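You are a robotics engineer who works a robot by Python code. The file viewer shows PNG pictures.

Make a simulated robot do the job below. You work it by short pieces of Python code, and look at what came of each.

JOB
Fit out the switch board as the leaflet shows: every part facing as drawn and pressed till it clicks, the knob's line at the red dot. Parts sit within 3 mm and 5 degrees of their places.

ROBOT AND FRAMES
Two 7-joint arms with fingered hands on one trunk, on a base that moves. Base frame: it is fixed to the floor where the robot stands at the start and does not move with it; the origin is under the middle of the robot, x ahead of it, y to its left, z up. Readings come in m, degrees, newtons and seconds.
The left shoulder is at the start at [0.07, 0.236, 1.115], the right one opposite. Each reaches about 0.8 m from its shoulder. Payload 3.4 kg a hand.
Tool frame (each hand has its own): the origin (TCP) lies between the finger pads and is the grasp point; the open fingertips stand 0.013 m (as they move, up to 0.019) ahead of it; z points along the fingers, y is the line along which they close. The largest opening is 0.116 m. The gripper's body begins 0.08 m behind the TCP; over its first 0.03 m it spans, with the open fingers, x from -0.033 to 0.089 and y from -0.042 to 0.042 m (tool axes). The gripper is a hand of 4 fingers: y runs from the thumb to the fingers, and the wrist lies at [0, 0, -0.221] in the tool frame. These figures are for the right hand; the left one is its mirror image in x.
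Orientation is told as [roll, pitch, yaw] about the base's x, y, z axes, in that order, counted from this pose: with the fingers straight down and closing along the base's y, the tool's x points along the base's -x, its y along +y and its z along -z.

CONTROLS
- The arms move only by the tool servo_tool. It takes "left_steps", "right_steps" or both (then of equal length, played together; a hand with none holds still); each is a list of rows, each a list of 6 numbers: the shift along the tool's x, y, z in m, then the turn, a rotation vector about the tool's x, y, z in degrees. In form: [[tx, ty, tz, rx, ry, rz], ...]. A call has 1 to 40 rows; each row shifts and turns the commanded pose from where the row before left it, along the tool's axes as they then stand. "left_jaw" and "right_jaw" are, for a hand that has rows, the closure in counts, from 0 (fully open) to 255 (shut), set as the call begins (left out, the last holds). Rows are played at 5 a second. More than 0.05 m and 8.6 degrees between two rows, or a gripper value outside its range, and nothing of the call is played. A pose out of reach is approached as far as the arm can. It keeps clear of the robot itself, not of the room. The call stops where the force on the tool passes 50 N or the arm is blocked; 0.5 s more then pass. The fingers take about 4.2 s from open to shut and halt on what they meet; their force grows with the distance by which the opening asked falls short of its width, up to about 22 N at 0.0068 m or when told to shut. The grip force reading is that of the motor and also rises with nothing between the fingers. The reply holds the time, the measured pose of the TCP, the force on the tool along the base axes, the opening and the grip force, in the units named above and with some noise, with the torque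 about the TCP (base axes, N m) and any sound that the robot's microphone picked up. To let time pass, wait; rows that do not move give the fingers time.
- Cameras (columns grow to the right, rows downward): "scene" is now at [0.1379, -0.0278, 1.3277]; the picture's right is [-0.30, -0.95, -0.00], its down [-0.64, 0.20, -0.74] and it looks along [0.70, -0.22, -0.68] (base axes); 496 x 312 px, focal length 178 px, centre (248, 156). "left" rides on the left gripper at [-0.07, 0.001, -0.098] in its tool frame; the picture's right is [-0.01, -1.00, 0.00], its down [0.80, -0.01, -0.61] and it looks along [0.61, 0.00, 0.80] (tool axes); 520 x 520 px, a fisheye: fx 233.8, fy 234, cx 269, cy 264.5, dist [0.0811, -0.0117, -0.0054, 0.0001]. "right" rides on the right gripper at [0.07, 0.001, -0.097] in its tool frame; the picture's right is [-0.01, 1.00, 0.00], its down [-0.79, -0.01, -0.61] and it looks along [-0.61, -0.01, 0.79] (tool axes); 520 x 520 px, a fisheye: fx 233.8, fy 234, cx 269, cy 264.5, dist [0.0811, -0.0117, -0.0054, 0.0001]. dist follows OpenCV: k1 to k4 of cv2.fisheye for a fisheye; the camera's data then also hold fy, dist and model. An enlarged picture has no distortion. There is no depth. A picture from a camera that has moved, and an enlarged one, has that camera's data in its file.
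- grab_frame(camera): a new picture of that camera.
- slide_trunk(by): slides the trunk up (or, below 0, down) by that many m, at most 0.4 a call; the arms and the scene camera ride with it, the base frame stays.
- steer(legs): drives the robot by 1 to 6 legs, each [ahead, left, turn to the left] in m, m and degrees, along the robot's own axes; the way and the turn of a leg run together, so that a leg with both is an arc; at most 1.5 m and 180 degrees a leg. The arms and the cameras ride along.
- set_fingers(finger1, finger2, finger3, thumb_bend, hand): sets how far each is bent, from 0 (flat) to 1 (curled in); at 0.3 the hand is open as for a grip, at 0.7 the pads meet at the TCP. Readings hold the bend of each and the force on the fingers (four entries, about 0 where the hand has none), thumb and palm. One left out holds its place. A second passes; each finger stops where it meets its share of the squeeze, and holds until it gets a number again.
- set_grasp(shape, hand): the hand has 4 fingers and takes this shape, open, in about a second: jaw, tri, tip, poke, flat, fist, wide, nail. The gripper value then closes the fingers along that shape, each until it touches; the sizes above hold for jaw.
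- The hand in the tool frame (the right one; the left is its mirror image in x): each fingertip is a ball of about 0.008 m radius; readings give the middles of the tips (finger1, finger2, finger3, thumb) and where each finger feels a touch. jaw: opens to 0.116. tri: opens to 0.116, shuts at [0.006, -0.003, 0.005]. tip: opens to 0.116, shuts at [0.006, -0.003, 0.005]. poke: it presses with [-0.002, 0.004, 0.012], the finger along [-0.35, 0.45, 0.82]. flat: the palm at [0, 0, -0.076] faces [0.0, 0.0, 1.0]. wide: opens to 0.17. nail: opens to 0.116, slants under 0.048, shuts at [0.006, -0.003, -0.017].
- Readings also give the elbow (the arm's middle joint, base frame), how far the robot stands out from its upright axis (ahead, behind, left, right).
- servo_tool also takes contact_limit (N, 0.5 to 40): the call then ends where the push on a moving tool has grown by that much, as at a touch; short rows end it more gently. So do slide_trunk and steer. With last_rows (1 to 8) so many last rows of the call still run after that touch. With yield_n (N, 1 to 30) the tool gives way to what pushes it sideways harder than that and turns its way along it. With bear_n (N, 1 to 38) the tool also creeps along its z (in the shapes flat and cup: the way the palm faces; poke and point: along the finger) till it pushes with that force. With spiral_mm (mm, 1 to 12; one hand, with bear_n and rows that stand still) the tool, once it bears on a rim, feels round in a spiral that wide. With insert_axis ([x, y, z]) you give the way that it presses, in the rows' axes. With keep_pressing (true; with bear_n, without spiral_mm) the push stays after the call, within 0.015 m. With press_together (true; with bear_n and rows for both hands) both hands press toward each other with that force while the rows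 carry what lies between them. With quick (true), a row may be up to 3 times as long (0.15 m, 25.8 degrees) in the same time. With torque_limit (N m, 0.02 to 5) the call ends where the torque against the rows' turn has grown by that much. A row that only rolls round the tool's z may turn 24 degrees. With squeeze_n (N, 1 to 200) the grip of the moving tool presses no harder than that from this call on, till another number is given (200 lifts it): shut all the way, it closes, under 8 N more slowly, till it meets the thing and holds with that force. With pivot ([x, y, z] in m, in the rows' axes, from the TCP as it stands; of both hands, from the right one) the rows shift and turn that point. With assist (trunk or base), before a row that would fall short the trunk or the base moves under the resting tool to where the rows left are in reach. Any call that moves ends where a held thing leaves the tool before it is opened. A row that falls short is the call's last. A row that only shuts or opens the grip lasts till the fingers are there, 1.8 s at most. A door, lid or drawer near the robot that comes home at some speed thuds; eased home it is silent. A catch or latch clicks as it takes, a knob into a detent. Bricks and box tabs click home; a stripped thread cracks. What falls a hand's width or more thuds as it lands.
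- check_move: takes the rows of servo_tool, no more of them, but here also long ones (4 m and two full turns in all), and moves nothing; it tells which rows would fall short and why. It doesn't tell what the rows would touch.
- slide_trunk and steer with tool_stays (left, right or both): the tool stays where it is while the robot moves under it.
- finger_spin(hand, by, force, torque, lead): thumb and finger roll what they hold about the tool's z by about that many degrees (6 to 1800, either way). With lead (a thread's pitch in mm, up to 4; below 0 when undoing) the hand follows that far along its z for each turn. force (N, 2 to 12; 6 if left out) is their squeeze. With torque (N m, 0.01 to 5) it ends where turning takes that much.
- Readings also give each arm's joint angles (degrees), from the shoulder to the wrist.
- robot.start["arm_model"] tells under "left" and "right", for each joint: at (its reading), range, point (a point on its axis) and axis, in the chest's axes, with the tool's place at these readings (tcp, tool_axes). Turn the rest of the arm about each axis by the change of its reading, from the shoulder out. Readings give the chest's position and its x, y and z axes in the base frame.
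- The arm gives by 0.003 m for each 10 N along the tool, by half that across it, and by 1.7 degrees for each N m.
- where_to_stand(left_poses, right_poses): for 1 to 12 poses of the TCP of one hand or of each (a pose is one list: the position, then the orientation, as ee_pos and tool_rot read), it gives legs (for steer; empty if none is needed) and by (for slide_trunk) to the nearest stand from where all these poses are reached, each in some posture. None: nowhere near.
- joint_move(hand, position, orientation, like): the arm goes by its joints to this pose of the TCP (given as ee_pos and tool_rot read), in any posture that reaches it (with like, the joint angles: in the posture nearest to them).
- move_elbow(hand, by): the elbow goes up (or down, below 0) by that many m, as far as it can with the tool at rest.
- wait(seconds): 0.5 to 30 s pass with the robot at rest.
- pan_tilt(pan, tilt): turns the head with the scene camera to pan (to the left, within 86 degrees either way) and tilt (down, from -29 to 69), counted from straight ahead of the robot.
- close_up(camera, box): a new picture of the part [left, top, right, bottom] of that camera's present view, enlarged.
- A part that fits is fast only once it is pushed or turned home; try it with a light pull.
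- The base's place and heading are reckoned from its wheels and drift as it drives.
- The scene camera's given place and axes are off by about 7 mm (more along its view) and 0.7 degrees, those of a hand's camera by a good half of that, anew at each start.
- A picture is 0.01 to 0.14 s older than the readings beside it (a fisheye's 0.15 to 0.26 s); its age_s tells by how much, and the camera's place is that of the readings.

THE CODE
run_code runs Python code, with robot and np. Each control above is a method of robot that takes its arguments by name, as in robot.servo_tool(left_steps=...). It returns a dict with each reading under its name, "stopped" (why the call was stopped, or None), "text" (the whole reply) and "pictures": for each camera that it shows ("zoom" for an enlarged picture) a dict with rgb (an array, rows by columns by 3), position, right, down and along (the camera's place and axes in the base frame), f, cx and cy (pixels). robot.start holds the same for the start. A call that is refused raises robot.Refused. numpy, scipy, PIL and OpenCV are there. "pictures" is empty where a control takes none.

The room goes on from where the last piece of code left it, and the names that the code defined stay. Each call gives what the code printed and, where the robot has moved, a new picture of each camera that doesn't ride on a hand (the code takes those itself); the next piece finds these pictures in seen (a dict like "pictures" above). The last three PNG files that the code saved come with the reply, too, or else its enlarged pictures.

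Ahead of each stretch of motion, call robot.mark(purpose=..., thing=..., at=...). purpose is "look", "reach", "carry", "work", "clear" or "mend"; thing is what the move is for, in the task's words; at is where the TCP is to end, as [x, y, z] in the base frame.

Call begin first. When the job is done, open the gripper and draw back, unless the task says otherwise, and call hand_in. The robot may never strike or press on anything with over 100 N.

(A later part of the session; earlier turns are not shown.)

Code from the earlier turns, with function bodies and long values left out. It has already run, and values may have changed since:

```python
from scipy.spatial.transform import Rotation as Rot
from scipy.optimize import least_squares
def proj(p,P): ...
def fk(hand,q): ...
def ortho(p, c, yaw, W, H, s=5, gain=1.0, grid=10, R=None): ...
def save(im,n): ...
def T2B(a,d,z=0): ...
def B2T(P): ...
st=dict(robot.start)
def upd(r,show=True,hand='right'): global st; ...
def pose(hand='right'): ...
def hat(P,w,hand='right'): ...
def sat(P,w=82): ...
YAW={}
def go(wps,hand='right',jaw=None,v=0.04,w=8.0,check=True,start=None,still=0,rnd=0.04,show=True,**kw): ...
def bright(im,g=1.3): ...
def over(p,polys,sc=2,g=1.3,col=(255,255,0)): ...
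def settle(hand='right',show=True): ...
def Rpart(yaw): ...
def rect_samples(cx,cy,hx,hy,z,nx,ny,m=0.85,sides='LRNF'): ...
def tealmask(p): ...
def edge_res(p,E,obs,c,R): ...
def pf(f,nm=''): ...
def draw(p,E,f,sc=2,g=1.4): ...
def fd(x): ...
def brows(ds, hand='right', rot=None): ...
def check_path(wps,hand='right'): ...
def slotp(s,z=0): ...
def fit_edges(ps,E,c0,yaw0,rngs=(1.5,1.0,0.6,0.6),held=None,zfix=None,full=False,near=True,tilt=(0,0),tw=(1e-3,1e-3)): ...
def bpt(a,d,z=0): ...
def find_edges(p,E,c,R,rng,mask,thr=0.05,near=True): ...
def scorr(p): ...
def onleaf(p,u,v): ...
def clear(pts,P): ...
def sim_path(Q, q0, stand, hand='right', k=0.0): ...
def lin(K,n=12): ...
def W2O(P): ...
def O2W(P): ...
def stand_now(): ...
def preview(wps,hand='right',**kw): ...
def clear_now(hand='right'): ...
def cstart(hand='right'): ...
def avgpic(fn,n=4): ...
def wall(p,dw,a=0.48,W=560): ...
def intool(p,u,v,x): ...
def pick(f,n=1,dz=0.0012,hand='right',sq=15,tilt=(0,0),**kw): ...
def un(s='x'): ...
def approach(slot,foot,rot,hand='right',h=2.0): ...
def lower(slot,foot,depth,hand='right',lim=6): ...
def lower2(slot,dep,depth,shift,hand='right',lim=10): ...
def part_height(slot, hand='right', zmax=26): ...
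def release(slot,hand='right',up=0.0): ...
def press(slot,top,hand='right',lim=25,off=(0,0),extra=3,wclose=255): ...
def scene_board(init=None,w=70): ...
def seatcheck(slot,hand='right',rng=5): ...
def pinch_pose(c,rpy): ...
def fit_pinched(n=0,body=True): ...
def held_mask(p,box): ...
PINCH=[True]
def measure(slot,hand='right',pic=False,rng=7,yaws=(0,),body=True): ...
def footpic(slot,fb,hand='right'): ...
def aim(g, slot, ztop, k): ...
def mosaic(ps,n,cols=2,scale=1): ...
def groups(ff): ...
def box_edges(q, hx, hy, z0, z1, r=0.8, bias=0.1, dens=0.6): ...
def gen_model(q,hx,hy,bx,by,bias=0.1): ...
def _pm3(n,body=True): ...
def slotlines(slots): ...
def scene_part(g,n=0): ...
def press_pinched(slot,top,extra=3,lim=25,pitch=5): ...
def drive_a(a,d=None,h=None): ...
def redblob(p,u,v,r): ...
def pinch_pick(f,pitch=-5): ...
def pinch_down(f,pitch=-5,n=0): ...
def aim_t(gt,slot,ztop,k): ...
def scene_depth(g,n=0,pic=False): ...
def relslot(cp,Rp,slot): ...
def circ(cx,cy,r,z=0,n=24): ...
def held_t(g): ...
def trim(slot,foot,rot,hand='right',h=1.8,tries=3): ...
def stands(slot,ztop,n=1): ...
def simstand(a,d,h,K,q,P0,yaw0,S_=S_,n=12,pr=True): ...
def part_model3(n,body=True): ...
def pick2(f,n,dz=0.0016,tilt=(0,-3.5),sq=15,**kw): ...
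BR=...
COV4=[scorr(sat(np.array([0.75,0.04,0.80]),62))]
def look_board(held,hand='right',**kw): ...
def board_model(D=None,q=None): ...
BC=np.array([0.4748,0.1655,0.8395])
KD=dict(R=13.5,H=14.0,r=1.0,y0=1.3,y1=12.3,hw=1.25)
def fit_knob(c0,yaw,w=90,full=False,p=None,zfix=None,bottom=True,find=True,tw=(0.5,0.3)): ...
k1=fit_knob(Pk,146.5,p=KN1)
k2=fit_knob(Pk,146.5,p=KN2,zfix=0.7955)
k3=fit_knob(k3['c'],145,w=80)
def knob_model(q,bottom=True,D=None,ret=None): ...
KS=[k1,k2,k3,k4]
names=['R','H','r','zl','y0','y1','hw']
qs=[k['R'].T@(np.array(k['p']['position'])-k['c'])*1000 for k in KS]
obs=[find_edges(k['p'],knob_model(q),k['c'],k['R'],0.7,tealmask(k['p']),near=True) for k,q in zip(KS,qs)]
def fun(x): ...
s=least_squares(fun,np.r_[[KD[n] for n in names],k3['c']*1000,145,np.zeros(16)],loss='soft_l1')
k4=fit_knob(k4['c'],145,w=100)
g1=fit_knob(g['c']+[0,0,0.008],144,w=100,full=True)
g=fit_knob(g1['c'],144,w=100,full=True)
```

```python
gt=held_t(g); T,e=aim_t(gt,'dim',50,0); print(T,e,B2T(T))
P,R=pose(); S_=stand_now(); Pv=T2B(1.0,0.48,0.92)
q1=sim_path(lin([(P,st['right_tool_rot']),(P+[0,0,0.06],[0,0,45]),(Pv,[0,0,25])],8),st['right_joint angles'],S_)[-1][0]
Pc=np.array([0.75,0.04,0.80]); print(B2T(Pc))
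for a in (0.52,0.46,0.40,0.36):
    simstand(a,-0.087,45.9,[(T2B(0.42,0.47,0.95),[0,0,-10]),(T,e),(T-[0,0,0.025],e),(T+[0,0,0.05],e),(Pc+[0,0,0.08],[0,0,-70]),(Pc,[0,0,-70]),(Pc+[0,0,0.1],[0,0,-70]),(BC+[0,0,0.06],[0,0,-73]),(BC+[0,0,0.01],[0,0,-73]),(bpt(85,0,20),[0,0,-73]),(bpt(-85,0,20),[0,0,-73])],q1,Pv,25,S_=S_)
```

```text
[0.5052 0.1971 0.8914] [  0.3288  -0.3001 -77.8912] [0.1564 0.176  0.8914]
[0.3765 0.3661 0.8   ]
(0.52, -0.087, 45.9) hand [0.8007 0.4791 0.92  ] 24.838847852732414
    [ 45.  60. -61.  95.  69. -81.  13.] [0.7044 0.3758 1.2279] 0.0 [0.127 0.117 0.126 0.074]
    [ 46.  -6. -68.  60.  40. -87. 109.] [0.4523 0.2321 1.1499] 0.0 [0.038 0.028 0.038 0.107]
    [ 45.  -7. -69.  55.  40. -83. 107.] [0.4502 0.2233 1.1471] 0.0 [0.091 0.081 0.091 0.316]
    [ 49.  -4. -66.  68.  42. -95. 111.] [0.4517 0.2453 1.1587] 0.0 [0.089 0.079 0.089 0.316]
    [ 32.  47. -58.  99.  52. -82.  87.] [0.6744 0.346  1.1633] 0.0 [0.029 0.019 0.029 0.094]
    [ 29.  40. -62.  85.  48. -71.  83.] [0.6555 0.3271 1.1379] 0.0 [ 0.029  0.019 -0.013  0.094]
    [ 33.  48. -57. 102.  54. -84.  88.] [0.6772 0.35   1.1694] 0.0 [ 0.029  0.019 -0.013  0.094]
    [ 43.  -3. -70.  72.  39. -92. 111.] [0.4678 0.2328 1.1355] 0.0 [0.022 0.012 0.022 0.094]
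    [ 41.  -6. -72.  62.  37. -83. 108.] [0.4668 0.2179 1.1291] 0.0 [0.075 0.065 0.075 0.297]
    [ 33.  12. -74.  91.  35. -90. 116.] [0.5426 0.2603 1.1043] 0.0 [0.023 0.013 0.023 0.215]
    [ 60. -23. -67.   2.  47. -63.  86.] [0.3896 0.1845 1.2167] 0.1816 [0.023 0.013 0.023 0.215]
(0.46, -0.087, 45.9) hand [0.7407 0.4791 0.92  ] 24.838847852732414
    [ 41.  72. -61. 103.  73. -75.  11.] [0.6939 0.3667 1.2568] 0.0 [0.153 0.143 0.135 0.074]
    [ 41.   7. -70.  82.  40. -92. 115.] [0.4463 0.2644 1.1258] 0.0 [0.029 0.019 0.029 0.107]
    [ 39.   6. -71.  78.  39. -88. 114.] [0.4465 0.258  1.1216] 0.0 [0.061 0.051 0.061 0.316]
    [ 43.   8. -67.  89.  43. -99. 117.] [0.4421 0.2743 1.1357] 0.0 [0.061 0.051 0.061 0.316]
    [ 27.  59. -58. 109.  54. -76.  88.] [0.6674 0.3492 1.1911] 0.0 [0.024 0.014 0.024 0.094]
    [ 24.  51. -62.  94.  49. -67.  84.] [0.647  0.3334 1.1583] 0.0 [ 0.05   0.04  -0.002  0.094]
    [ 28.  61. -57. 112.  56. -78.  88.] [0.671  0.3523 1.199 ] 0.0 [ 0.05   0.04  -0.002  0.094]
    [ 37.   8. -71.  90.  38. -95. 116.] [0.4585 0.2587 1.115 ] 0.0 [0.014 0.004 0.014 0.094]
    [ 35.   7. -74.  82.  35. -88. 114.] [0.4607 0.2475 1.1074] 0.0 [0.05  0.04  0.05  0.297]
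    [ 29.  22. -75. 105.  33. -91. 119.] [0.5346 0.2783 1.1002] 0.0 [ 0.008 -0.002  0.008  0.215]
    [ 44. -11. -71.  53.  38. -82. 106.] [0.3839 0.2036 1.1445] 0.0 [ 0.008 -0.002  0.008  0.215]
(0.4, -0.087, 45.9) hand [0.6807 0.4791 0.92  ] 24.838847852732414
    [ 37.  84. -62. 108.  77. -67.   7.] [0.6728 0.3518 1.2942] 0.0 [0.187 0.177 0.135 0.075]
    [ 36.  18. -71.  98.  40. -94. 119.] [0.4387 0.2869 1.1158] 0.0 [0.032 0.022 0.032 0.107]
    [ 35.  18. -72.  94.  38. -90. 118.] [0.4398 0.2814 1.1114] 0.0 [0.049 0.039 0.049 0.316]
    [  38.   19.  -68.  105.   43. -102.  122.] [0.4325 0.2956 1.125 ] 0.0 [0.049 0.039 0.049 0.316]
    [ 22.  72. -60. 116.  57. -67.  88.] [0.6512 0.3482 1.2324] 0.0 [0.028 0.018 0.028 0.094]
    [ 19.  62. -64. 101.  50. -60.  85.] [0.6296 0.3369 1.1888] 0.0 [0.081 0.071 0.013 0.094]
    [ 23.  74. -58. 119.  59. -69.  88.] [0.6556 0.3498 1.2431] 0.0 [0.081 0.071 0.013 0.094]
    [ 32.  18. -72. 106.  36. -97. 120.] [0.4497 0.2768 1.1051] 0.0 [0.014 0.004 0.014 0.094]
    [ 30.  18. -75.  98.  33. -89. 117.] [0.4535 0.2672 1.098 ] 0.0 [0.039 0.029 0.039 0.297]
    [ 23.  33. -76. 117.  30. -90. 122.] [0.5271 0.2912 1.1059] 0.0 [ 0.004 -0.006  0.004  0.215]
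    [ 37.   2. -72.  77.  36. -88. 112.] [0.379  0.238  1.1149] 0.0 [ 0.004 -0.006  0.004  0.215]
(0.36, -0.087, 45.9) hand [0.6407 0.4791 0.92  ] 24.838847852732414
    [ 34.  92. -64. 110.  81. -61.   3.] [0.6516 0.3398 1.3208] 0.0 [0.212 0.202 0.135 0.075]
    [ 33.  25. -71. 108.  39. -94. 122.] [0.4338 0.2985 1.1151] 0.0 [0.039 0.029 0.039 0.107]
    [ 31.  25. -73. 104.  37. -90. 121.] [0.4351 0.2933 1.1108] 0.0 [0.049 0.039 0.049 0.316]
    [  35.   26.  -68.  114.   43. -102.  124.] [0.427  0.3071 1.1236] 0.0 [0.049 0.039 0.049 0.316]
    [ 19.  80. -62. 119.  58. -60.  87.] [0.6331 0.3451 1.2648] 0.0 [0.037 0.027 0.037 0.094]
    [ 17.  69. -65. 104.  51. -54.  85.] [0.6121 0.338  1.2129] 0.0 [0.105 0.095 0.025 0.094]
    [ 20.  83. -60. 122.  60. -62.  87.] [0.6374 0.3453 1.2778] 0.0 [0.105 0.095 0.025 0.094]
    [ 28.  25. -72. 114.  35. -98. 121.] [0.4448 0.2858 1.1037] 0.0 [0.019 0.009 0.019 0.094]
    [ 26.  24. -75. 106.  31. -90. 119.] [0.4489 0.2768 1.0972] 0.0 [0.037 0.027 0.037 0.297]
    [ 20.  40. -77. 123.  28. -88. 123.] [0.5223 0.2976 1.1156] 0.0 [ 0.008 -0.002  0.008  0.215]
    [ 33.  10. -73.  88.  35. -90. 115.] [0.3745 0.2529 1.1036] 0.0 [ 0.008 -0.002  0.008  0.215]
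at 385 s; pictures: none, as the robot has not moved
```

```python
ims=[]
for nm in ['COV0','COV1','COV2','COV3','COV4']:
    x=globals()[nm]; L_=list(x.values()) if isinstance(x,dict) and 'rgb' not in x else (list(x) if isinstance(x,(list,tuple)) else [x])
    for p in L_:
        if isinstance(p,dict) and 'rgb' in p: print(nm,p['rgb'].shape,B2T(np.array(p['position'])),p['f']); ims.append(bright(p['rgb'],1.2))
mosaic(ims,un('c'),3)
save(ortho(COV4[0],Pc,20.7,250,200,s=5,grid=10,gain=1.2),un('c'))
```

```text
COV0 (312, 496, 3) [ 0.304  -0.2073  1.3244] 1075.1
COV1 (520, 520, 3) [0.0935 0.2925 1.2212] 1172.5
COV2 (312, 496, 3) [0.4357 0.0146 1.5342] 1075.1
COV3 (520, 520, 3) [0.3536 0.4746 1.0802] 234.9
COV3 (520, 520, 3) [0.3536 0.4746 1.0802] 608.4
COV4 (312, 496, 3) [0.495  0.0307 1.5347] 1422.4
at 385 s; pictures: c_84.png, c_85.png
```

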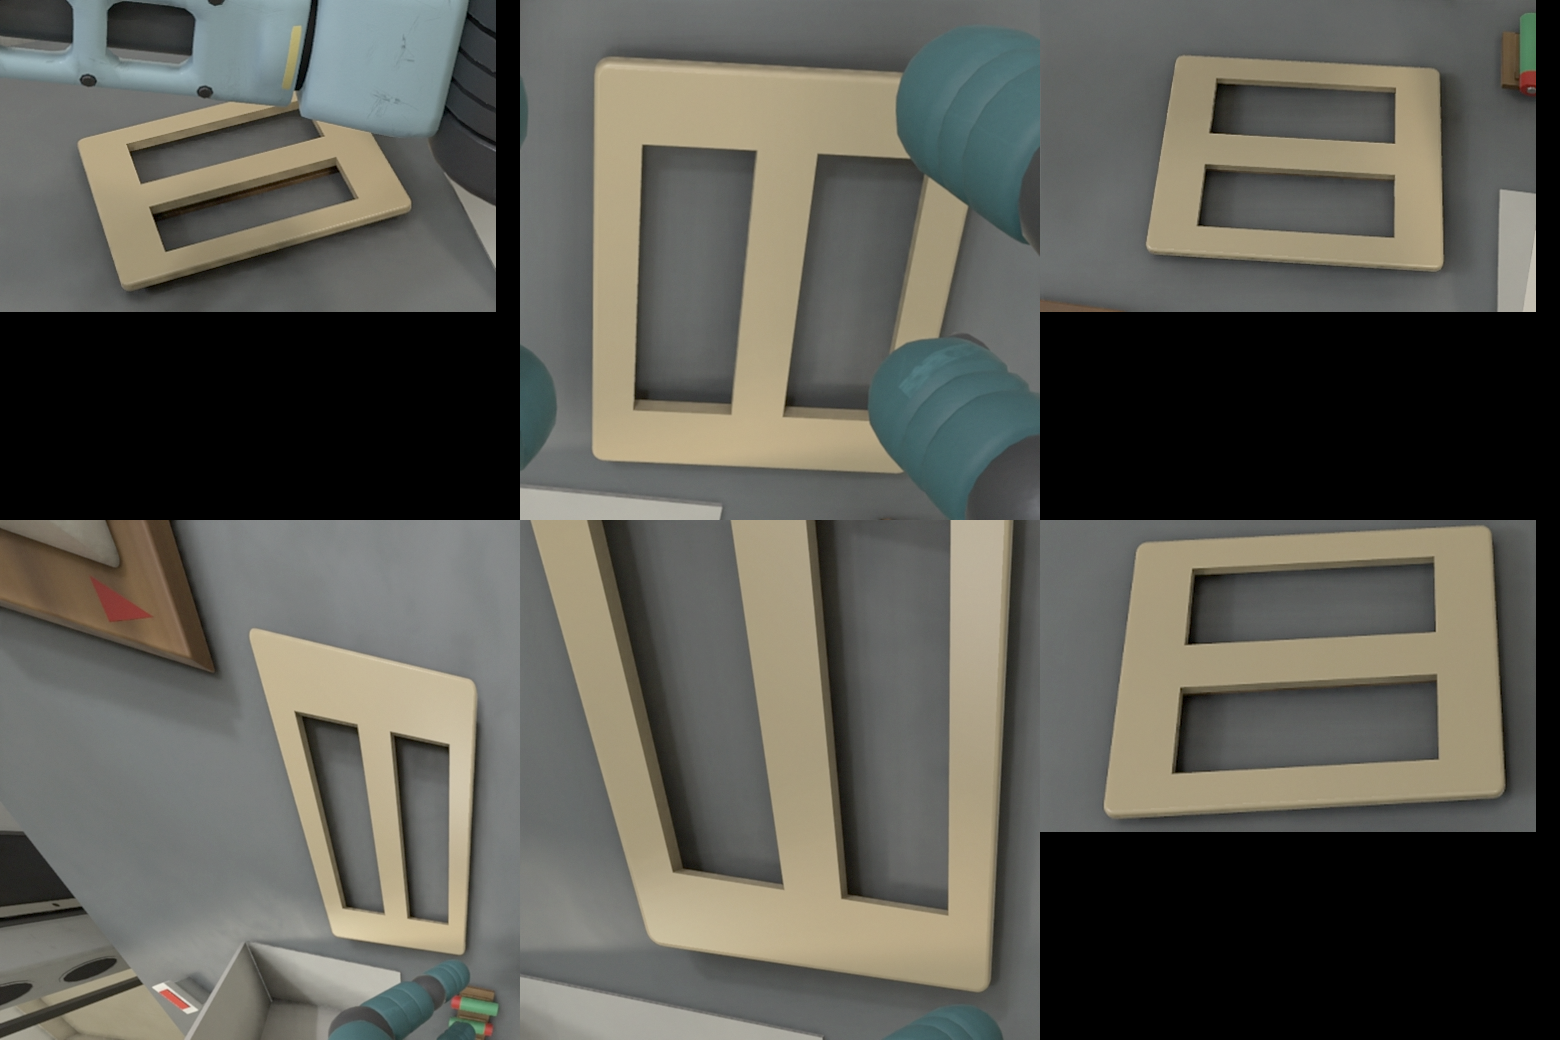

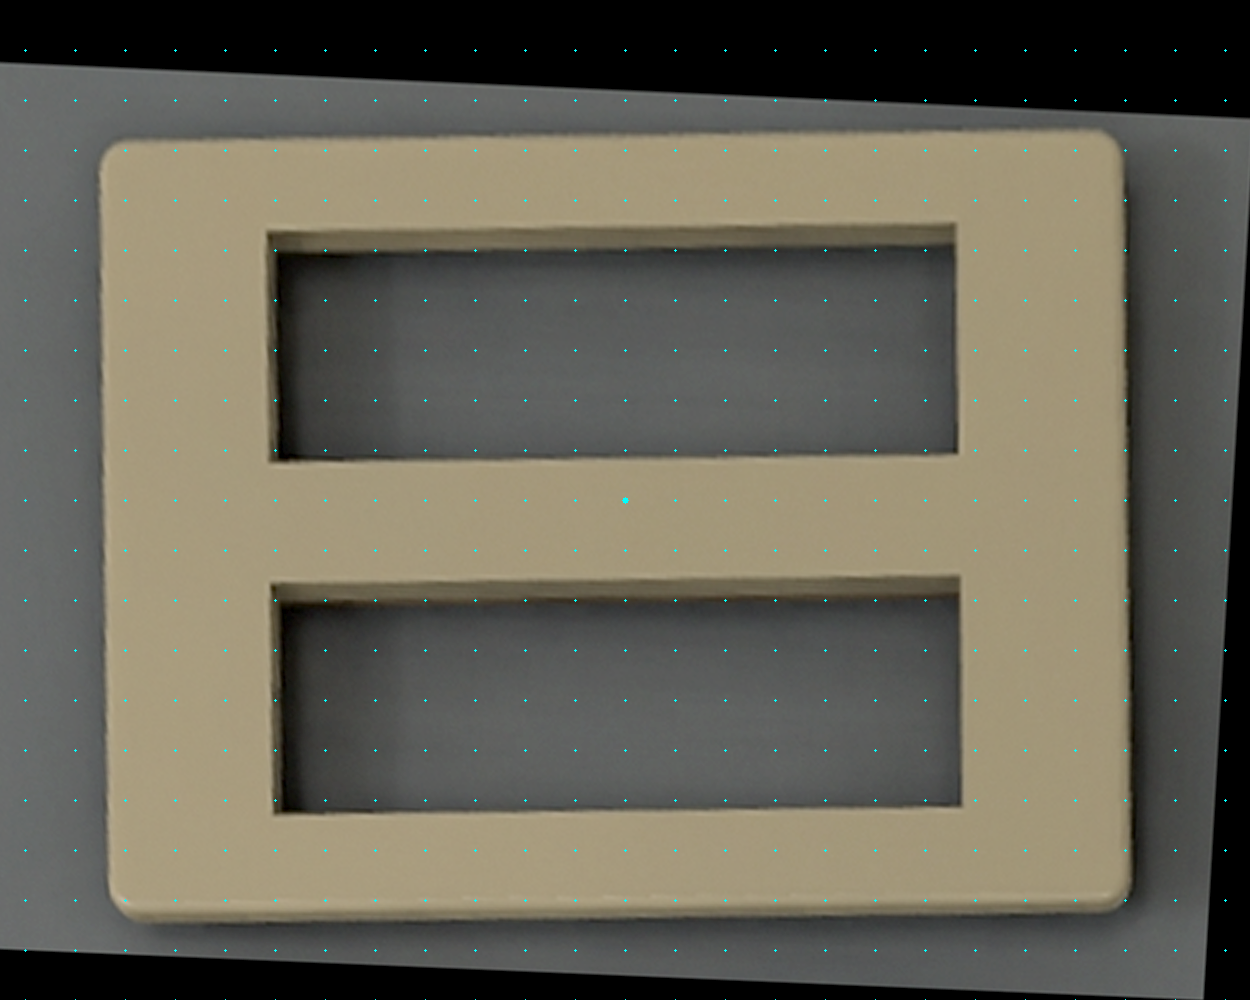

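```python
def swivel(q,by,hand='right'):
    q=np.array(q,float); p0,R0_,pts,ax=fk(hand,q); z0=pts[3][2]
    for it in range(400):
        p,R,pts,ax=fk(hand,q)
        if (pts[3][2]-z0-by)*np.sign(by)>=0: break
        J=np.vstack([np.cross(ax,p-pts).T,0.3*ax.T]); n=np.linalg.svd(J)[2][-1]; dz=sum(n[i]*np.cross(ax[i],pts[3]-pts[i])[2] for i in range(3)); e=np.r_[p0-p,0.3*Rot.from_matrix(R0_@R.T).as_rotvec()]
        q=q+np.degrees(n*np.sign(dz*by)*0.01+np.linalg.pinv(J)@e)
    return q
Pc=np.array([0.75,0.04,0.80])+Rpart(20.7)@[-0.002,-0.0037,0]
K=[(T2B(0.42,0.47,0.95),[0,0,-10]),(T,e),(T-[0,0,0.025],e),(T+[0,0,0.05],e),(Pc+[0,0,0.08],[0,0,-69]),(Pc-[0,0,0.015],[0,0,-69]),(Pc+[0,0,0.1],[0,0,-69]),(BC+[0,0,0.06],[0,0,-73]),(BC+[0,0,0.0],[0,0,-73]),(bpt(85,0,20),[0,0,-73]),(bpt(-85,0,20),[0,0,-73])]
for a,by in ((0.44,0.06),(0.38,0.05),(0.38,0.09)):
    q2=swivel(q1,by); print(by,q2.round(0)); simstand(a,-0.087,45.9,K,q2,Pv,25,S_=S_)
```

```text
0.06 [ -35.  121.  -51.   96.  180.  -19. -124.]
(0.44, -0.087, 45.9) hand [0.7207 0.4791 0.92  ] 24.838847852732414
    [-53. 147.  -8. 105. 149. -20. -17.] [0.5185 0.3766 1.4419] 0.0226 [0.27  0.3   0.137 0.074]
    [-66. 147.  49. 106.  84. -47. 147.] [0.4824 0.3814 1.4094] 0.2959 [0.261 0.289 0.155 0.107]
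    [-66. 147.  47. 106.  81. -44. 150.] [0.4828 0.3818 1.4086] 0.3203 [0.264 0.296 0.277 0.279]
    [-66. 147.  54. 107.  90. -52. 143.] [0.4816 0.3806 1.4112] 0.2482 [0.264 0.296 0.277 0.279]
    [-66. 147.  12. 112.  82. -22. 113.] [0.4945 0.3881 1.3974] 0.0376 [0.259 0.286 0.13  0.095]
    [-66. 147.  13. 103.  64. -16. 132.] [0.4941 0.388  1.3976] 0.2146 [0.259 0.286 0.13  0.095]
    [-65. 147.  11. 115.  85. -24. 111.] [0.496  0.3878 1.4   ] 0.0 [0.259 0.286 0.122 0.095]
    [-66. 147.  51. 113.  79. -48. 152.] [0.4821 0.3811 1.41  ] 0.2916 [0.26  0.286 0.122 0.095]
    [-66. 147.  46. 112.  70. -44. 159.] [0.483  0.3821 1.4081] 0.3558 [0.264 0.296 0.266 0.265]
    [-66. 147.  42. 123.  61. -46. 167.] [0.484  0.3829 1.4064] 0.2751 [0.263 0.294 0.237 0.215]
    [-66. 147.  50. 115.  82. -47. 146.] [0.4814 0.3804 1.4118] 0.5043 [0.263 0.294 0.237 0.215]
0.05 [ -35.  121.  -51.   96.  180.  -19. -124.]
(0.38, -0.087, 45.9) hand [0.6607 0.4791 0.92  ] 24.838847852732414
    [-49. 147. -18. 109. 162. -16. -36.] [0.4689 0.3722 1.4536] 0.0098 [0.27  0.3   0.137 0.075]
    [-66. 147.  13. 122. 164.  17.  78.] [0.4386 0.3852 1.4106] 0.3104 [0.266 0.301 0.132 0.107]
    [-65. 147.  25. 127. 164.  36.  30.] [0.4365 0.3826 1.4168] 0.3145 [0.263 0.295 0.162 0.158]
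    [ -66.  147.   98.  144.  164.  115. -118.] [0.4227 0.3733 1.4316] 0.9562 [0.273 0.323 0.331 0.305]
    [  -0.   70.  -36.  118. -127.   71.  -97.] [0.6537 0.3255 1.2188] 0.0 [0.11  0.1   0.057 0.083]
    [   1.   57.  -43.  100. -136.   63. -103.] [0.63   0.302  1.1618] 0.0 [ 0.055  0.045 -0.012  0.095]
    [  -0.   73.  -35.  121. -124.   72.  -96.] [0.6569 0.3297 1.2321] 0.0 [ 0.055  0.045 -0.012  0.095]
    [  18.   17.  -61.  110. -155.  103.  -69.] [0.4631 0.2376 1.077 ] 0.0 [ 0.008 -0.002  0.008  0.095]
    [  16.   17.  -63.  100. -158.   93.  -71.] [0.4688 0.2298 1.0732] 0.0 [0.044 0.034 0.044 0.297]
    [   8.   32.  -63.  120. -159.   94.  -68.] [0.5475 0.2503 1.0865] 0.0 [0.021 0.011 0.021 0.215]
    [  26.    2.  -62.   83. -156.   94.  -74.] [0.3885 0.2124 1.0883] 0.0 [0.021 0.011 0.021 0.215]
0.09 [ -35.  121.  -51.   96.  180.  -19. -124.]
(0.38, -0.087, 45.9) hand [0.6607 0.4791 0.92  ] 24.838847852732414
    [-49. 147. -18. 109. 162. -16. -36.] [0.4689 0.3722 1.4536] 0.0098 [0.27  0.3   0.137 0.075]
    [-66. 147.  13. 122. 164.  17.  78.] [0.4386 0.3852 1.4106] 0.3104 [0.266 0.301 0.132 0.107]
    [-65. 147.  25. 127. 164.  36.  30.] [0.4365 0.3826 1.4168] 0.3145 [0.263 0.295 0.162 0.158]
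    [ -66.  147.   98.  144.  164.  115. -118.] [0.4227 0.3733 1.4316] 0.9562 [0.273 0.323 0.331 0.305]
    [  -0.   70.  -36.  118. -127.   71.  -97.] [0.6537 0.3255 1.2188] 0.0 [0.11  0.1   0.057 0.083]
    [   1.   57.  -43.  100. -136.   63. -103.] [0.63   0.302  1.1618] 0.0 [ 0.055  0.045 -0.012  0.095]
    [  -0.   73.  -35.  121. -124.   72.  -96.] [0.6569 0.3297 1.2321] 0.0 [ 0.055  0.045 -0.012  0.095]
    [  18.   17.  -61.  110. -155.  103.  -69.] [0.4631 0.2376 1.077 ] 0.0 [ 0.008 -0.002  0.008  0.095]
    [  16.   17.  -63.  100. -158.   93.  -71.] [0.4688 0.2298 1.0732] 0.0 [0.044 0.034 0.044 0.297]
    [   8.   32.  -63.  120. -159.   94.  -68.] [0.5475 0.2503 1.0865] 0.0 [0.021 0.011 0.021 0.215]
    [  26.    2.  -62.   83. -156.   94.  -74.] [0.3885 0.2124 1.0883] 0.0 [0.021 0.011 0.021 0.215]
at 385 s; pictures: none, as the robot has not moved
```

```python
for a in (0.44,0.38):
  for via in ((0.42,0.47,0.95),(0.28,0.46,0.96)):
    q2,S2_=simstand(a,-0.087,45.9,[(T2B(*via),[0,0,-20]),(T+[0,0,0.04],e),(T-[0,0,0.025],e),(T+[0,0,0.04],e)],q1,Pv,25,S_=S_)
  for by in (0.06,0.10):
    q3=swivel(q2,by); print('  swivel',by); simstand(a,-0.087,45.9,K[4:],q3,T+[0,0,0.04],e[2],S_=S2_)
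```

```text
(0.44, -0.087, 45.9) hand [0.7207 0.4791 0.92  ] 24.838847852732414
    [ 39.  76. -61. 105.  74. -73.  20.] [0.6882 0.3622 1.2683] 0.0 [0.163 0.153 0.135 0.074]
    [ 43.  12. -70.  93.  44. -98. 120.] [0.4384 0.2862 1.1344] 0.0 [0.04  0.03  0.04  0.107]
    [ 39.  11. -73.  84.  40. -88. 117.] [0.4422 0.2719 1.1215] 0.0 [0.058 0.048 0.058 0.316]
    [ 43.  12. -70.  93.  44. -98. 120.] [0.4384 0.2862 1.1344] 0.0 [0.058 0.048 0.058 0.316]
(0.44, -0.087, 45.9) hand [0.7207 0.4791 0.92  ] 24.838847852732414
    [ 50.  49. -60.  88.  65. -87.  26.] [0.572  0.3776 1.2111] 0.0 [0.111 0.101 0.111 0.071]
    [ 41.  11. -68.  93.  42. -99. 118.] [0.4402 0.2801 1.1286] 0.0 [0.045 0.035 0.045 0.217]
    [ 38.  10. -71.  84.  38. -89. 115.] [0.4445 0.2664 1.1166] 0.0 [0.055 0.045 0.055 0.316]
    [ 41.  11. -68.  93.  42. -99. 118.] [0.4402 0.2801 1.1286] 0.0 [0.055 0.045 0.055 0.316]
  swivel 0.06
(0.44, -0.087, 45.9) hand [0.1564 0.176  0.9314] -77.89124370861101
    [ 53.  66. -91. 112.  61. -64.  94.] [0.643  0.3764 1.2457] 0.0 [0.094 0.084 0.073 0.095]
    [ 46.  55. -95.  94.  57. -53.  93.] [0.609  0.3674 1.2015] 0.0 [0.099 0.089 0.023 0.095]
    [ 55.  68. -90. 115.  63. -67.  94.] [0.6489 0.3769 1.2541] 0.0 [0.099 0.089 0.023 0.095]
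    [ 54.  14. -91.  96.  54. -84. 129.] [0.4251 0.3116 1.1681] 0.0 [0.079 0.069 0.079 0.095]
    [ 50.  12. -94.  86.  51. -77. 126.] [0.4256 0.2938 1.1495] 0.0 [0.081 0.071 0.081 0.297]
    [ 48.  27. -97. 109.  46. -80. 134.] [0.488  0.3328 1.1555] 0.0 [0.052 0.042 0.052 0.215]
    [ 54.  -4. -90.  62.  56. -76. 116.] [0.3643 0.2466 1.1681] 0.0 [0.052 0.042 0.052 0.215]
  swivel 0.1
(0.44, -0.087, 45.9) hand [0.1564 0.176  0.9314] -77.89124370861101
    [  69.   65. -109.  112.   64.  -59.   97.] [0.6284 0.3875 1.2687] 0.0 [0.139 0.129 0.083 0.095]
    [  59.   53. -112.   94.   61.  -47.   97.] [0.5877 0.3816 1.2238] 0.0 [0.125 0.115 0.037 0.095]
    [  71.   67. -109.  115.   66.  -61.   97.] [0.636  0.3869 1.2767] 0.0 [0.125 0.115 0.037 0.095]
    [  65.   13. -102.   96.   63.  -76.  134.] [0.404  0.3249 1.2073] 0.0 [0.127 0.117 0.095 0.095]
    [  59.   10. -106.   86.   60.  -69.  131.] [0.4029 0.306  1.1821] 0.0 [0.118 0.108 0.118 0.297]
    [  61.   24. -110.  109.   53.  -72.  141.] [0.457  0.3479 1.1929] 0.0 [0.099 0.089 0.098 0.215]
    [  61.   -5. -101.   62.   67.  -71.  119.] [0.3515 0.2553 1.1924] 0.0 [0.099 0.089 0.098 0.215]
(0.38, -0.087, 45.9) hand [0.6607 0.4791 0.92  ] 24.838847852732414
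    [ 35.  88. -63. 109.  79. -64.  15.] [0.663  0.3459 1.3075] 0.0 [0.2   0.19  0.135 0.075]
    [ 38.  23. -71. 108.  44. -99. 124.] [0.4293 0.3059 1.1276] 0.0 [0.048 0.038 0.048 0.107]
    [ 35.  22. -74.  99.  39. -89. 121.] [0.4348 0.293  1.1153] 0.0 [0.052 0.042 0.052 0.316]
    [ 38.  23. -71. 108.  44. -99. 124.] [0.4293 0.3059 1.1276] 0.0 [0.052 0.042 0.052 0.316]
(0.38, -0.087, 45.9) hand [0.6607 0.4791 0.92  ] 24.838847852732414
    [ 45.  61. -60.  98.  69. -83.  25.] [0.5688 0.3753 1.23  ] 0.0 [0.129 0.119 0.128 0.072]
    [  37.   22.  -69.  108.   42. -100.  123.] [0.4311 0.301  1.1228] 0.0 [0.049 0.039 0.049 0.217]
    [ 33.  21. -73.  99.  38. -90. 120.] [0.437  0.2885 1.1113] 0.0 [0.049 0.039 0.049 0.316]
    [  37.   22.  -69.  108.   42. -100.  123.] [0.4311 0.301  1.1228] 0.0 [0.049 0.039 0.049 0.316]
  swivel 0.06
(0.38, -0.087, 45.9) hand [0.1564 0.176  0.9314] -77.89124370861101
    [ 50.  77. -93. 118.  60. -59.  91.] [0.6283 0.3628 1.2708] 0.0 [0.103 0.093 0.081 0.095]
    [ 43.  65. -97. 100.  54. -48.  92.] [0.5902 0.3645 1.2221] 0.0 [0.118 0.108 0.032 0.095]
    [ 52.  80. -92. 121.  61. -61.  91.] [0.6353 0.3607 1.2797] 0.0 [0.118 0.108 0.032 0.095]
    [ 51.  24. -92. 110.  50. -86. 133.] [0.4112 0.3316 1.1616] 0.0 [0.086 0.076 0.086 0.095]
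    [ 46.  22. -95. 100.  45. -78. 131.] [0.4122 0.3161 1.1439] 0.0 [0.084 0.074 0.084 0.297]
    [ 45.  37. -99. 120.  40. -80. 136.] [0.4773 0.3441 1.1572] 0.0 [0.058 0.048 0.058 0.215]
    [ 51.   8. -91.  83.  52. -80. 124.] [0.3499 0.2852 1.1538] 0.0 [0.058 0.048 0.058 0.215]
  swivel 0.1
(0.38, -0.087, 45.9) hand [0.1564 0.176  0.9314] -77.89124370861101
    [  67.   77. -111.  118.   61.  -56.   93.] [0.6195 0.3702 1.2831] 0.0 [0.146 0.136 0.086 0.095]
    [  57.   63. -114.  100.   56.  -43.   97.] [0.5721 0.3775 1.2383] 0.0 [0.137 0.127 0.044 0.095]
    [  69.   79. -110.  121.   62.  -59.   92.] [0.6284 0.3667 1.2906] 0.0 [0.137 0.127 0.044 0.095]
    [  62.   23. -103.  110.   57.  -78.  139.] [0.3868 0.3471 1.1997] 0.0 [0.133 0.123 0.098 0.095]
    [  57.   20. -107.  100.   52.  -71.  137.] [0.3857 0.3307 1.1759] 0.0 [0.125 0.115 0.125 0.297]
    [  57.   34. -112.  120.   44.  -73.  144.] [0.4448 0.3609 1.1885] 0.0 [0.103 0.093 0.101 0.215]
    [  60.    7. -101.   83.   61.  -73.  128.] [0.3317 0.2974 1.1839] 0.0 [0.103 0.093 0.101 0.215]
at 385 s; pictures: none, as the robot has not moved
```

```python
P,R=pose()
go([(P+[0,0,0.06],[0,0,45]),(Pv,[0,0,25])],start=cstart(),v=0.03)
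if min(st['right_finger forces'][1:3])>3:
    h0=st['robot x, y, heading'][2]; drive_a(0.39,-0.088); YAW['right']+=st['robot x, y, heading'][2]-h0; settle()
    P,R=pose(); g=fit_knob(P+R@gt[0],st['right_tool_rot'][2]+95.4,w=100,full=True); gt=held_t(g)
    sp,sf=scene_board(); BC=np.array([0.475,0.1658,0.8395])+np.r_[(sf['c'][:2]-[0.4749,0.1632]),0]; BY=sf['yaw']+0.2; BR=Rpart(BY)
    T,e=aim_t(gt,'dim',50,0); print(T,e)
    w=[(T2B(0.36,0.47,0.955),[0,0,-20]),(T+[0,0,0.04],e),(T,e)]
    preview(w,rnd=0.1,v=0.035); print(check_path(w)); COV5=scorr(sat(Pc,66))
    save(draw(g['p'],g['E'],g,1.2,1.3),un('k'))
```

```text
t 386.7 stopped None | {'right_touch': [None, [-0.0197, 0.0146, 0.0037], [-0.0184, -0.0128, 0.005], None], "right joints allow a turn about the tool's z of": [280.0, -100.0]}
   ee_pos=[1.0349, -0.5257, 0.9212] tool_rot=[0.1, -0.1, 25.1] contact_force=[0.9, -0.9, -0.5] width=0.0394 grasp_force=6.2 finger forces=[0.0, 6.1, 6.5, 0.0, 0.0, 0.1] joint angles=[32.8, 110.2, -89.6, 96.7, 109.9, -35.4, -76.3] elbow=[0.8715, -0.6199, 1.3864] base [0.4099, -0.4209, 62.4] chest [0.4134, -0.4188, 1.3273]
   rows 7 err mm [-1.3 -0.2  1.2]
t 389.3 stopped None | {'right_touch': [None, [-0.0207, 0.014, 0.004], [-0.0192, -0.0128, 0.0041], None]}
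   ee_pos=[0.9441, -0.209, 0.9208] tool_rot=[-0.1, 0.0, 25.2] contact_force=[-0.4, 0.2, -0.5] width=0.0394 grasp_force=6.3 finger forces=[0.0, 6.0, 6.4, 0.0, 0.0, 0.1] joint angles=[32.7, 110.1, -89.5, 96.7, 109.7, -35.5, -76.1] elbow=[0.7888, -0.3077, 1.3825] base [0.3236, -0.1064, 62.7] chest [0.3227, -0.1027, 1.3271]
   base [ 0.3958 -0.0843  0.    ]
   settled t 389.8 [0.9446, -0.21, 0.9213] [0.0, 0.0, 25.2] moved [ 0.5 -1.   0.5] F [-0.32, 0.04, 0.25] w 0.0394 {}
knob c [ 0.9638 -0.2007  0.9188] yaw 120.05 tilt [-0.28  0.52] n 100 inl 100 med 0.057
   in tool [-21.34   0.27   2.51]
scene c [0.4752 0.1631 0.8413] yaw 17.64 tilt [-0.2  -0.36] n 673 inl 350 med 0.239
[0.5035 0.1972 0.8918] [  0.3249  -0.4926 -77.0095]
   preview q [ 36.  19. -72. 100.  40. -94. 120.] elbow [0.4339 0.2938 1.1171] min clear [0.045 0.035 0.045 0.077] err 0.0 rows 22
(3, 'every row is in reach\nright fingertips at the last pose, as now bent (base frame): [[0.527, 0.222, 0.887], [0.527, 0.183, 0.888], [0.49, 0.175, 0.888], [0.474, 0.21, 0.888]]')
at 390 s; pictures: scene, k_86.png
```

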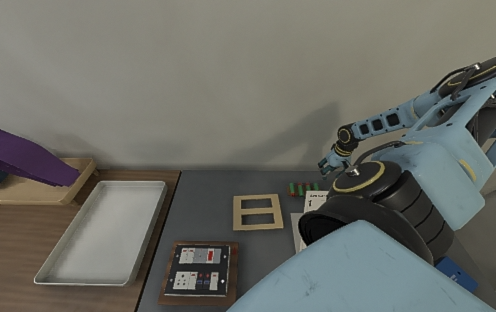

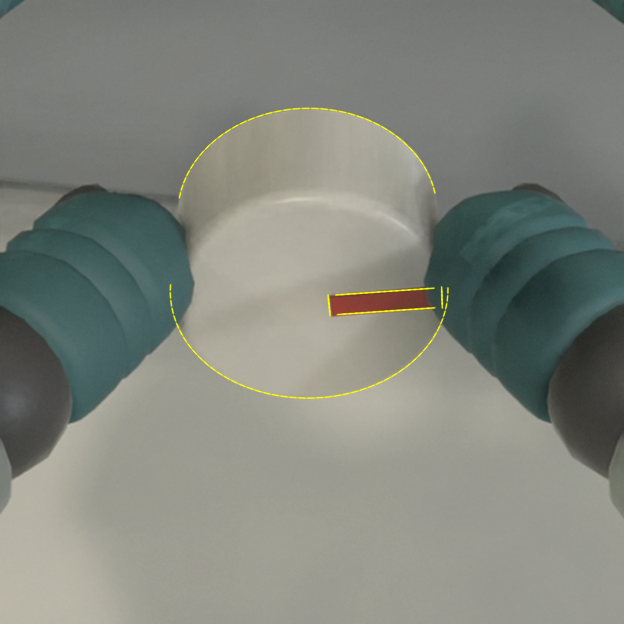

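```python
T,e=aim_t(gt,'dim',53,0)
w=[(T2B(0.36,0.47,0.955),[0,0,-20]),(T+[0,0,0.04],e),(T,e)]
go(w,start=cstart(),rnd=0.1,v=0.035); settle(); clear_now()
DIME=np.vstack([circ(17.5*np.sin(k),17.5*np.cos(k),r,0.1,16) for k,r in zip(np.radians([0,60,120,180,240]),[2.3,1.35,1.35,1.35,1.35])])
def kmeasure(pic=True,**kw):
    V,fb=look_board((0,0,0,19),**kw); P,R=pose()
    g=fit_knob(P+R@gt[0],st['right_tool_rot'][2]+95,w=110,full=True,find=False)
    o=slotp('dim',9)+BR@np.r_[DOFF,0]/1000; top=BR.T@(g['c']-o)*1000; foot=BR.T@(g['c']-g['R'][:,2]*0.015-o)*1000; rot=Rot.from_matrix(BR.T@g['R']).as_rotvec(degrees=True)
    print('   knob top',top.round(2),'foot',foot.round(2),'rot',rot.round(2))
    if pic:
        p=hat(slotp('dim',20),130); t=np.linspace(0,2*np.pi,40)
        Ls=[o+np.c_[r*np.cos(t),r*np.sin(t),0*t+z]@BR.T/1000 for r,z in((3,0),(3,9))]+[o+np.c_[17.5*np.sin(k)+r*np.cos(t),17.5*np.cos(k)+r*np.sin(t),0*t]@BR.T/1000 for k,r in zip(np.radians([0,60,120,180,240]),[2.3,1.4,1.4,1.4,1.4])]
        mosaic([draw(V['mid'],fb['E'],fb,1.2),draw(g['p'],g['E'],g,1.2,1.1),over(p,[proj(p,l) for l in Ls],1.2,1.1)],un('m'),3)
    return foot,rot,fb,g
DOFF=np.zeros(2)
foot,rot,fb,g=kmeasure(yaws=(-0.5,0,0.5))
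pd_=hat(slotp('dim',12),110); fd=fit_edges([pd_],DIME,slotp('dim',9),BY,rngs=(0.9,0.6,0.5),held=(0,0,0,19),zfix=slotp('dim',9)[2],tilt=fb['tilt']); pf(fd,'dimmer'); print(BR.T@(fd['c']-slotp('dim',9))*1000)
```

```text
t 395.0 stopped None | {'right_touch': [None, [-0.0197, 0.0137, 0.0046], [-0.0185, -0.0131, 0.0045], None], "right joints allow a turn about the tool's z of": [90.0, -310.0]}
   ee_pos=[0.5037, 0.1972, 0.8938] tool_rot=[0.3, -0.3, -76.9] contact_force=[0.2, 0.5, 0.5] width=0.0394 grasp_force=6.2 finger forces=[0.0, 6.1, 6.2, 0.0, 0.0, 0.0] joint angles=[36.0, 20.0, -72.0, 101.2, 40.1, -94.1, 120.6] elbow=[0.6977, -0.0359, 1.1193] base [0.3235, -0.1064, 62.7] chest [0.3218, -0.1027, 1.3266]
   rows 22 err mm [ 0.2 -0.  -1. ]
   settled t 395.5 [0.5038, 0.1974, 0.8938] [0.3, -0.3, -77.0] moved [0.1 0.2 0. ] F [0.13, -0.08, -0.02] w 0.0394 {}
   elbow [0.434  0.2943 1.117 ] clear [0.053 0.043 0.053 0.318] tcp [0.1557 0.1748 0.8938]
board c [0.4757 0.1666 0.8394] yaw 17.71 tilt [ 0.26 -0.05] n 299 inl 237 med 0.091
knob c [0.5089 0.1768 0.8916] yaw 18.16 tilt [-0.2   0.24] n 97 inl 97 med 0.029
   in tool [-21.24   0.32   2.36]
   knob top [ 0.47 -0.07 42.97] foot [ 0.39 -0.19 27.97] rot [-0.46  0.3   0.44]
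dimmer c [0.5092 0.177  0.8486] yaw 17.42 tilt [0. 0.] n 25 inl 25 med 0.071
[ 0.3427  0.1092 -0.0008]
at 395 s; pictures: scene, m_87.png
```

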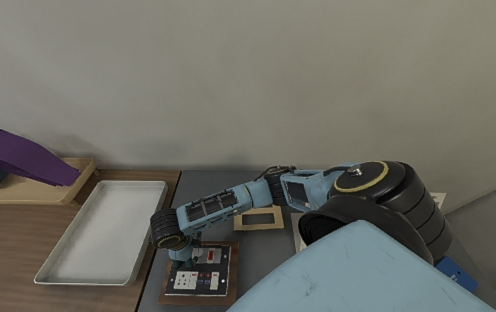

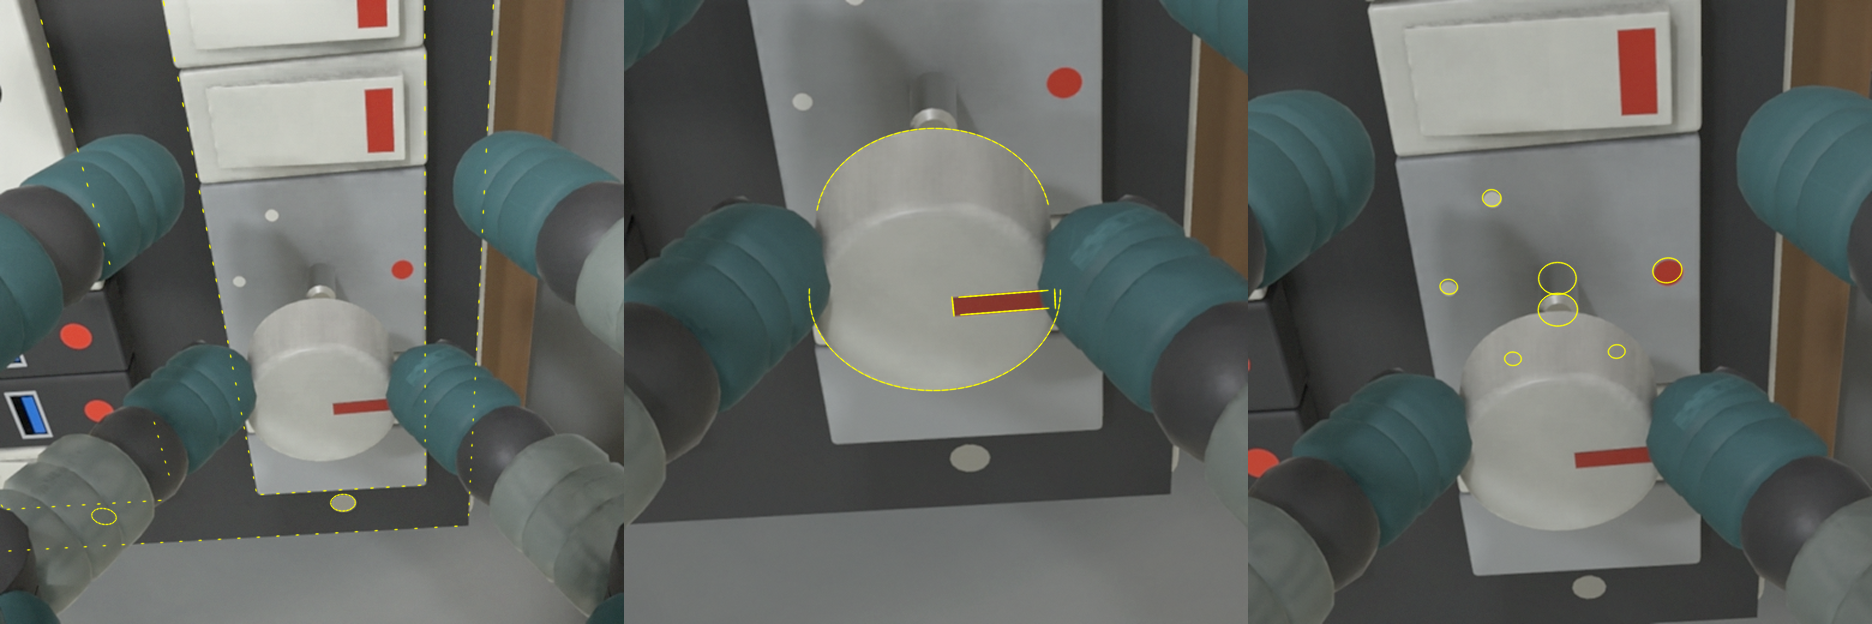

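```python
DOFF=np.array([0.2,0.1]); dz=12.3-foot[2]
upd(robot.servo_tool(right_steps=brows([(-0.2,0.3,dz*0.25),(0,0,dz*0.45),(0,0,dz*0.3)],rot=(0.2,-0.15,-0.5))),False); settle()
foot,rot,fb,g=kmeasure()
```

```text
settled t 397.8 [0.5049, 0.1966, 0.8777] [0.7, -0.6, -77.5] moved [-0.1  0.   0. ] F [0.01, -0.03, -0.25] w 0.0394 {}
board c [0.4757 0.1661 0.8387] yaw 17.74 tilt [ 0.28 -0.14] n 291 inl 231 med 0.105
knob c [0.5098 0.1761 0.8758] yaw 17.72 tilt [-0.06 -0.  ] n 105 inl 105 med 0.021
   in tool [-21.09   0.36   2.14]
   knob top [ 0.8  0.6 27.9] foot [ 0.77  0.51 12.9 ] rot [-0.34  0.14 -0.02]
at 398 s; pictures: scene, m_88.png
```

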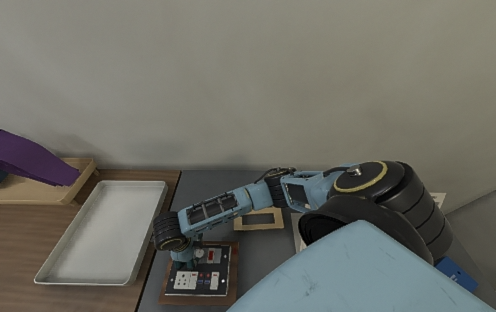

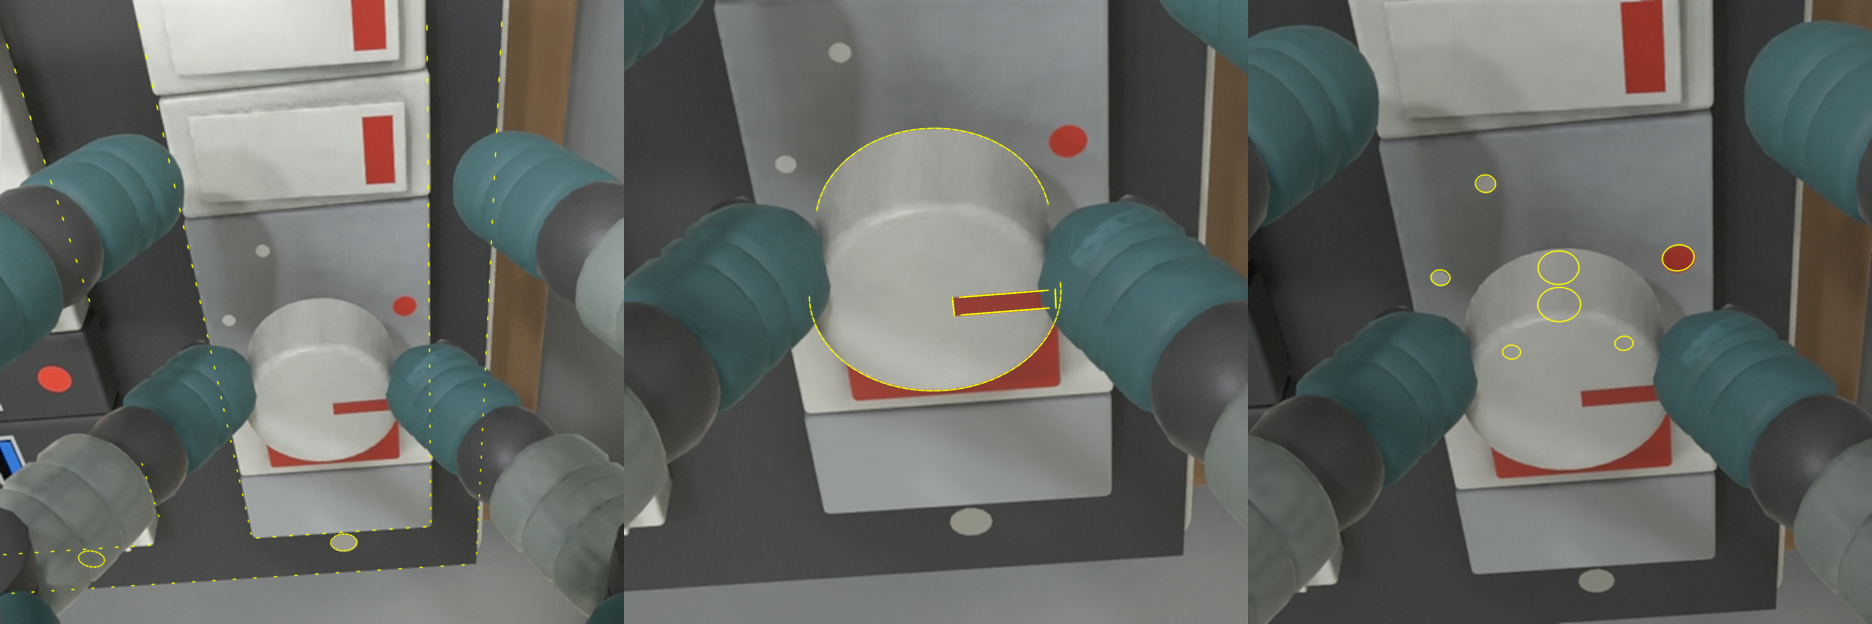

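```python
r=upd(robot.servo_tool(right_steps=brows([(-0.6,-0.4,-0.6),(0,0,-1.5)]+[(0,0,-2.2)]*4),contact_limit=4)); settle()
print(BR.T@st['right_mean force']); foot,rot,fb,g=kmeasure()
```

```text
t 399.4 stopped None | {'right_touch': [None, [-0.0202, 0.0137, 0.0039], [-0.0187, -0.0126, 0.0036], None], "right joints allow a turn about the tool's z of": [90.0, -310.0]}
   ee_pos=[0.5036, 0.1977, 0.8669] tool_rot=[0.7, -0.6, -77.5] contact_force=[0.4, 0.4, 0.5] width=0.0394 grasp_force=6.1 finger forces=[0.0, 6.3, 6.3, 0.1, 0.0, 0.0] joint angles=[34.5, 19.0, -73.3, 97.0, 37.9, -90.8, 119.9] elbow=[0.6933, -0.0352, 1.1114] base [0.3235, -0.1064, 62.7] chest [0.322, -0.1028, 1.3266]
   settled t 399.9 [0.5035, 0.1976, 0.8667] [0.7, -0.6, -77.5] moved [-0.1 -0.1 -0.2] F [-0.06, 0.53, -0.25] w 0.0394 {}
[-0.5237  0.1031 -0.2492]
board c [0.4752 0.1669 0.8388] yaw 17.73 tilt [ 0.05 -0.16] n 303 inl 222 med 0.140
knob c [0.5085 0.1771 0.8646] yaw 16.86 tilt [0.04 1.05] n 107 inl 107 med 0.036
   in tool [-21.06   0.38   2.29]
   knob top [ 0.31 -0.27 16.76] foot [-0.01 -0.26  1.76] rot [ 0.    1.21 -0.87]
at 400 s; pictures: scene, m_89.png
```

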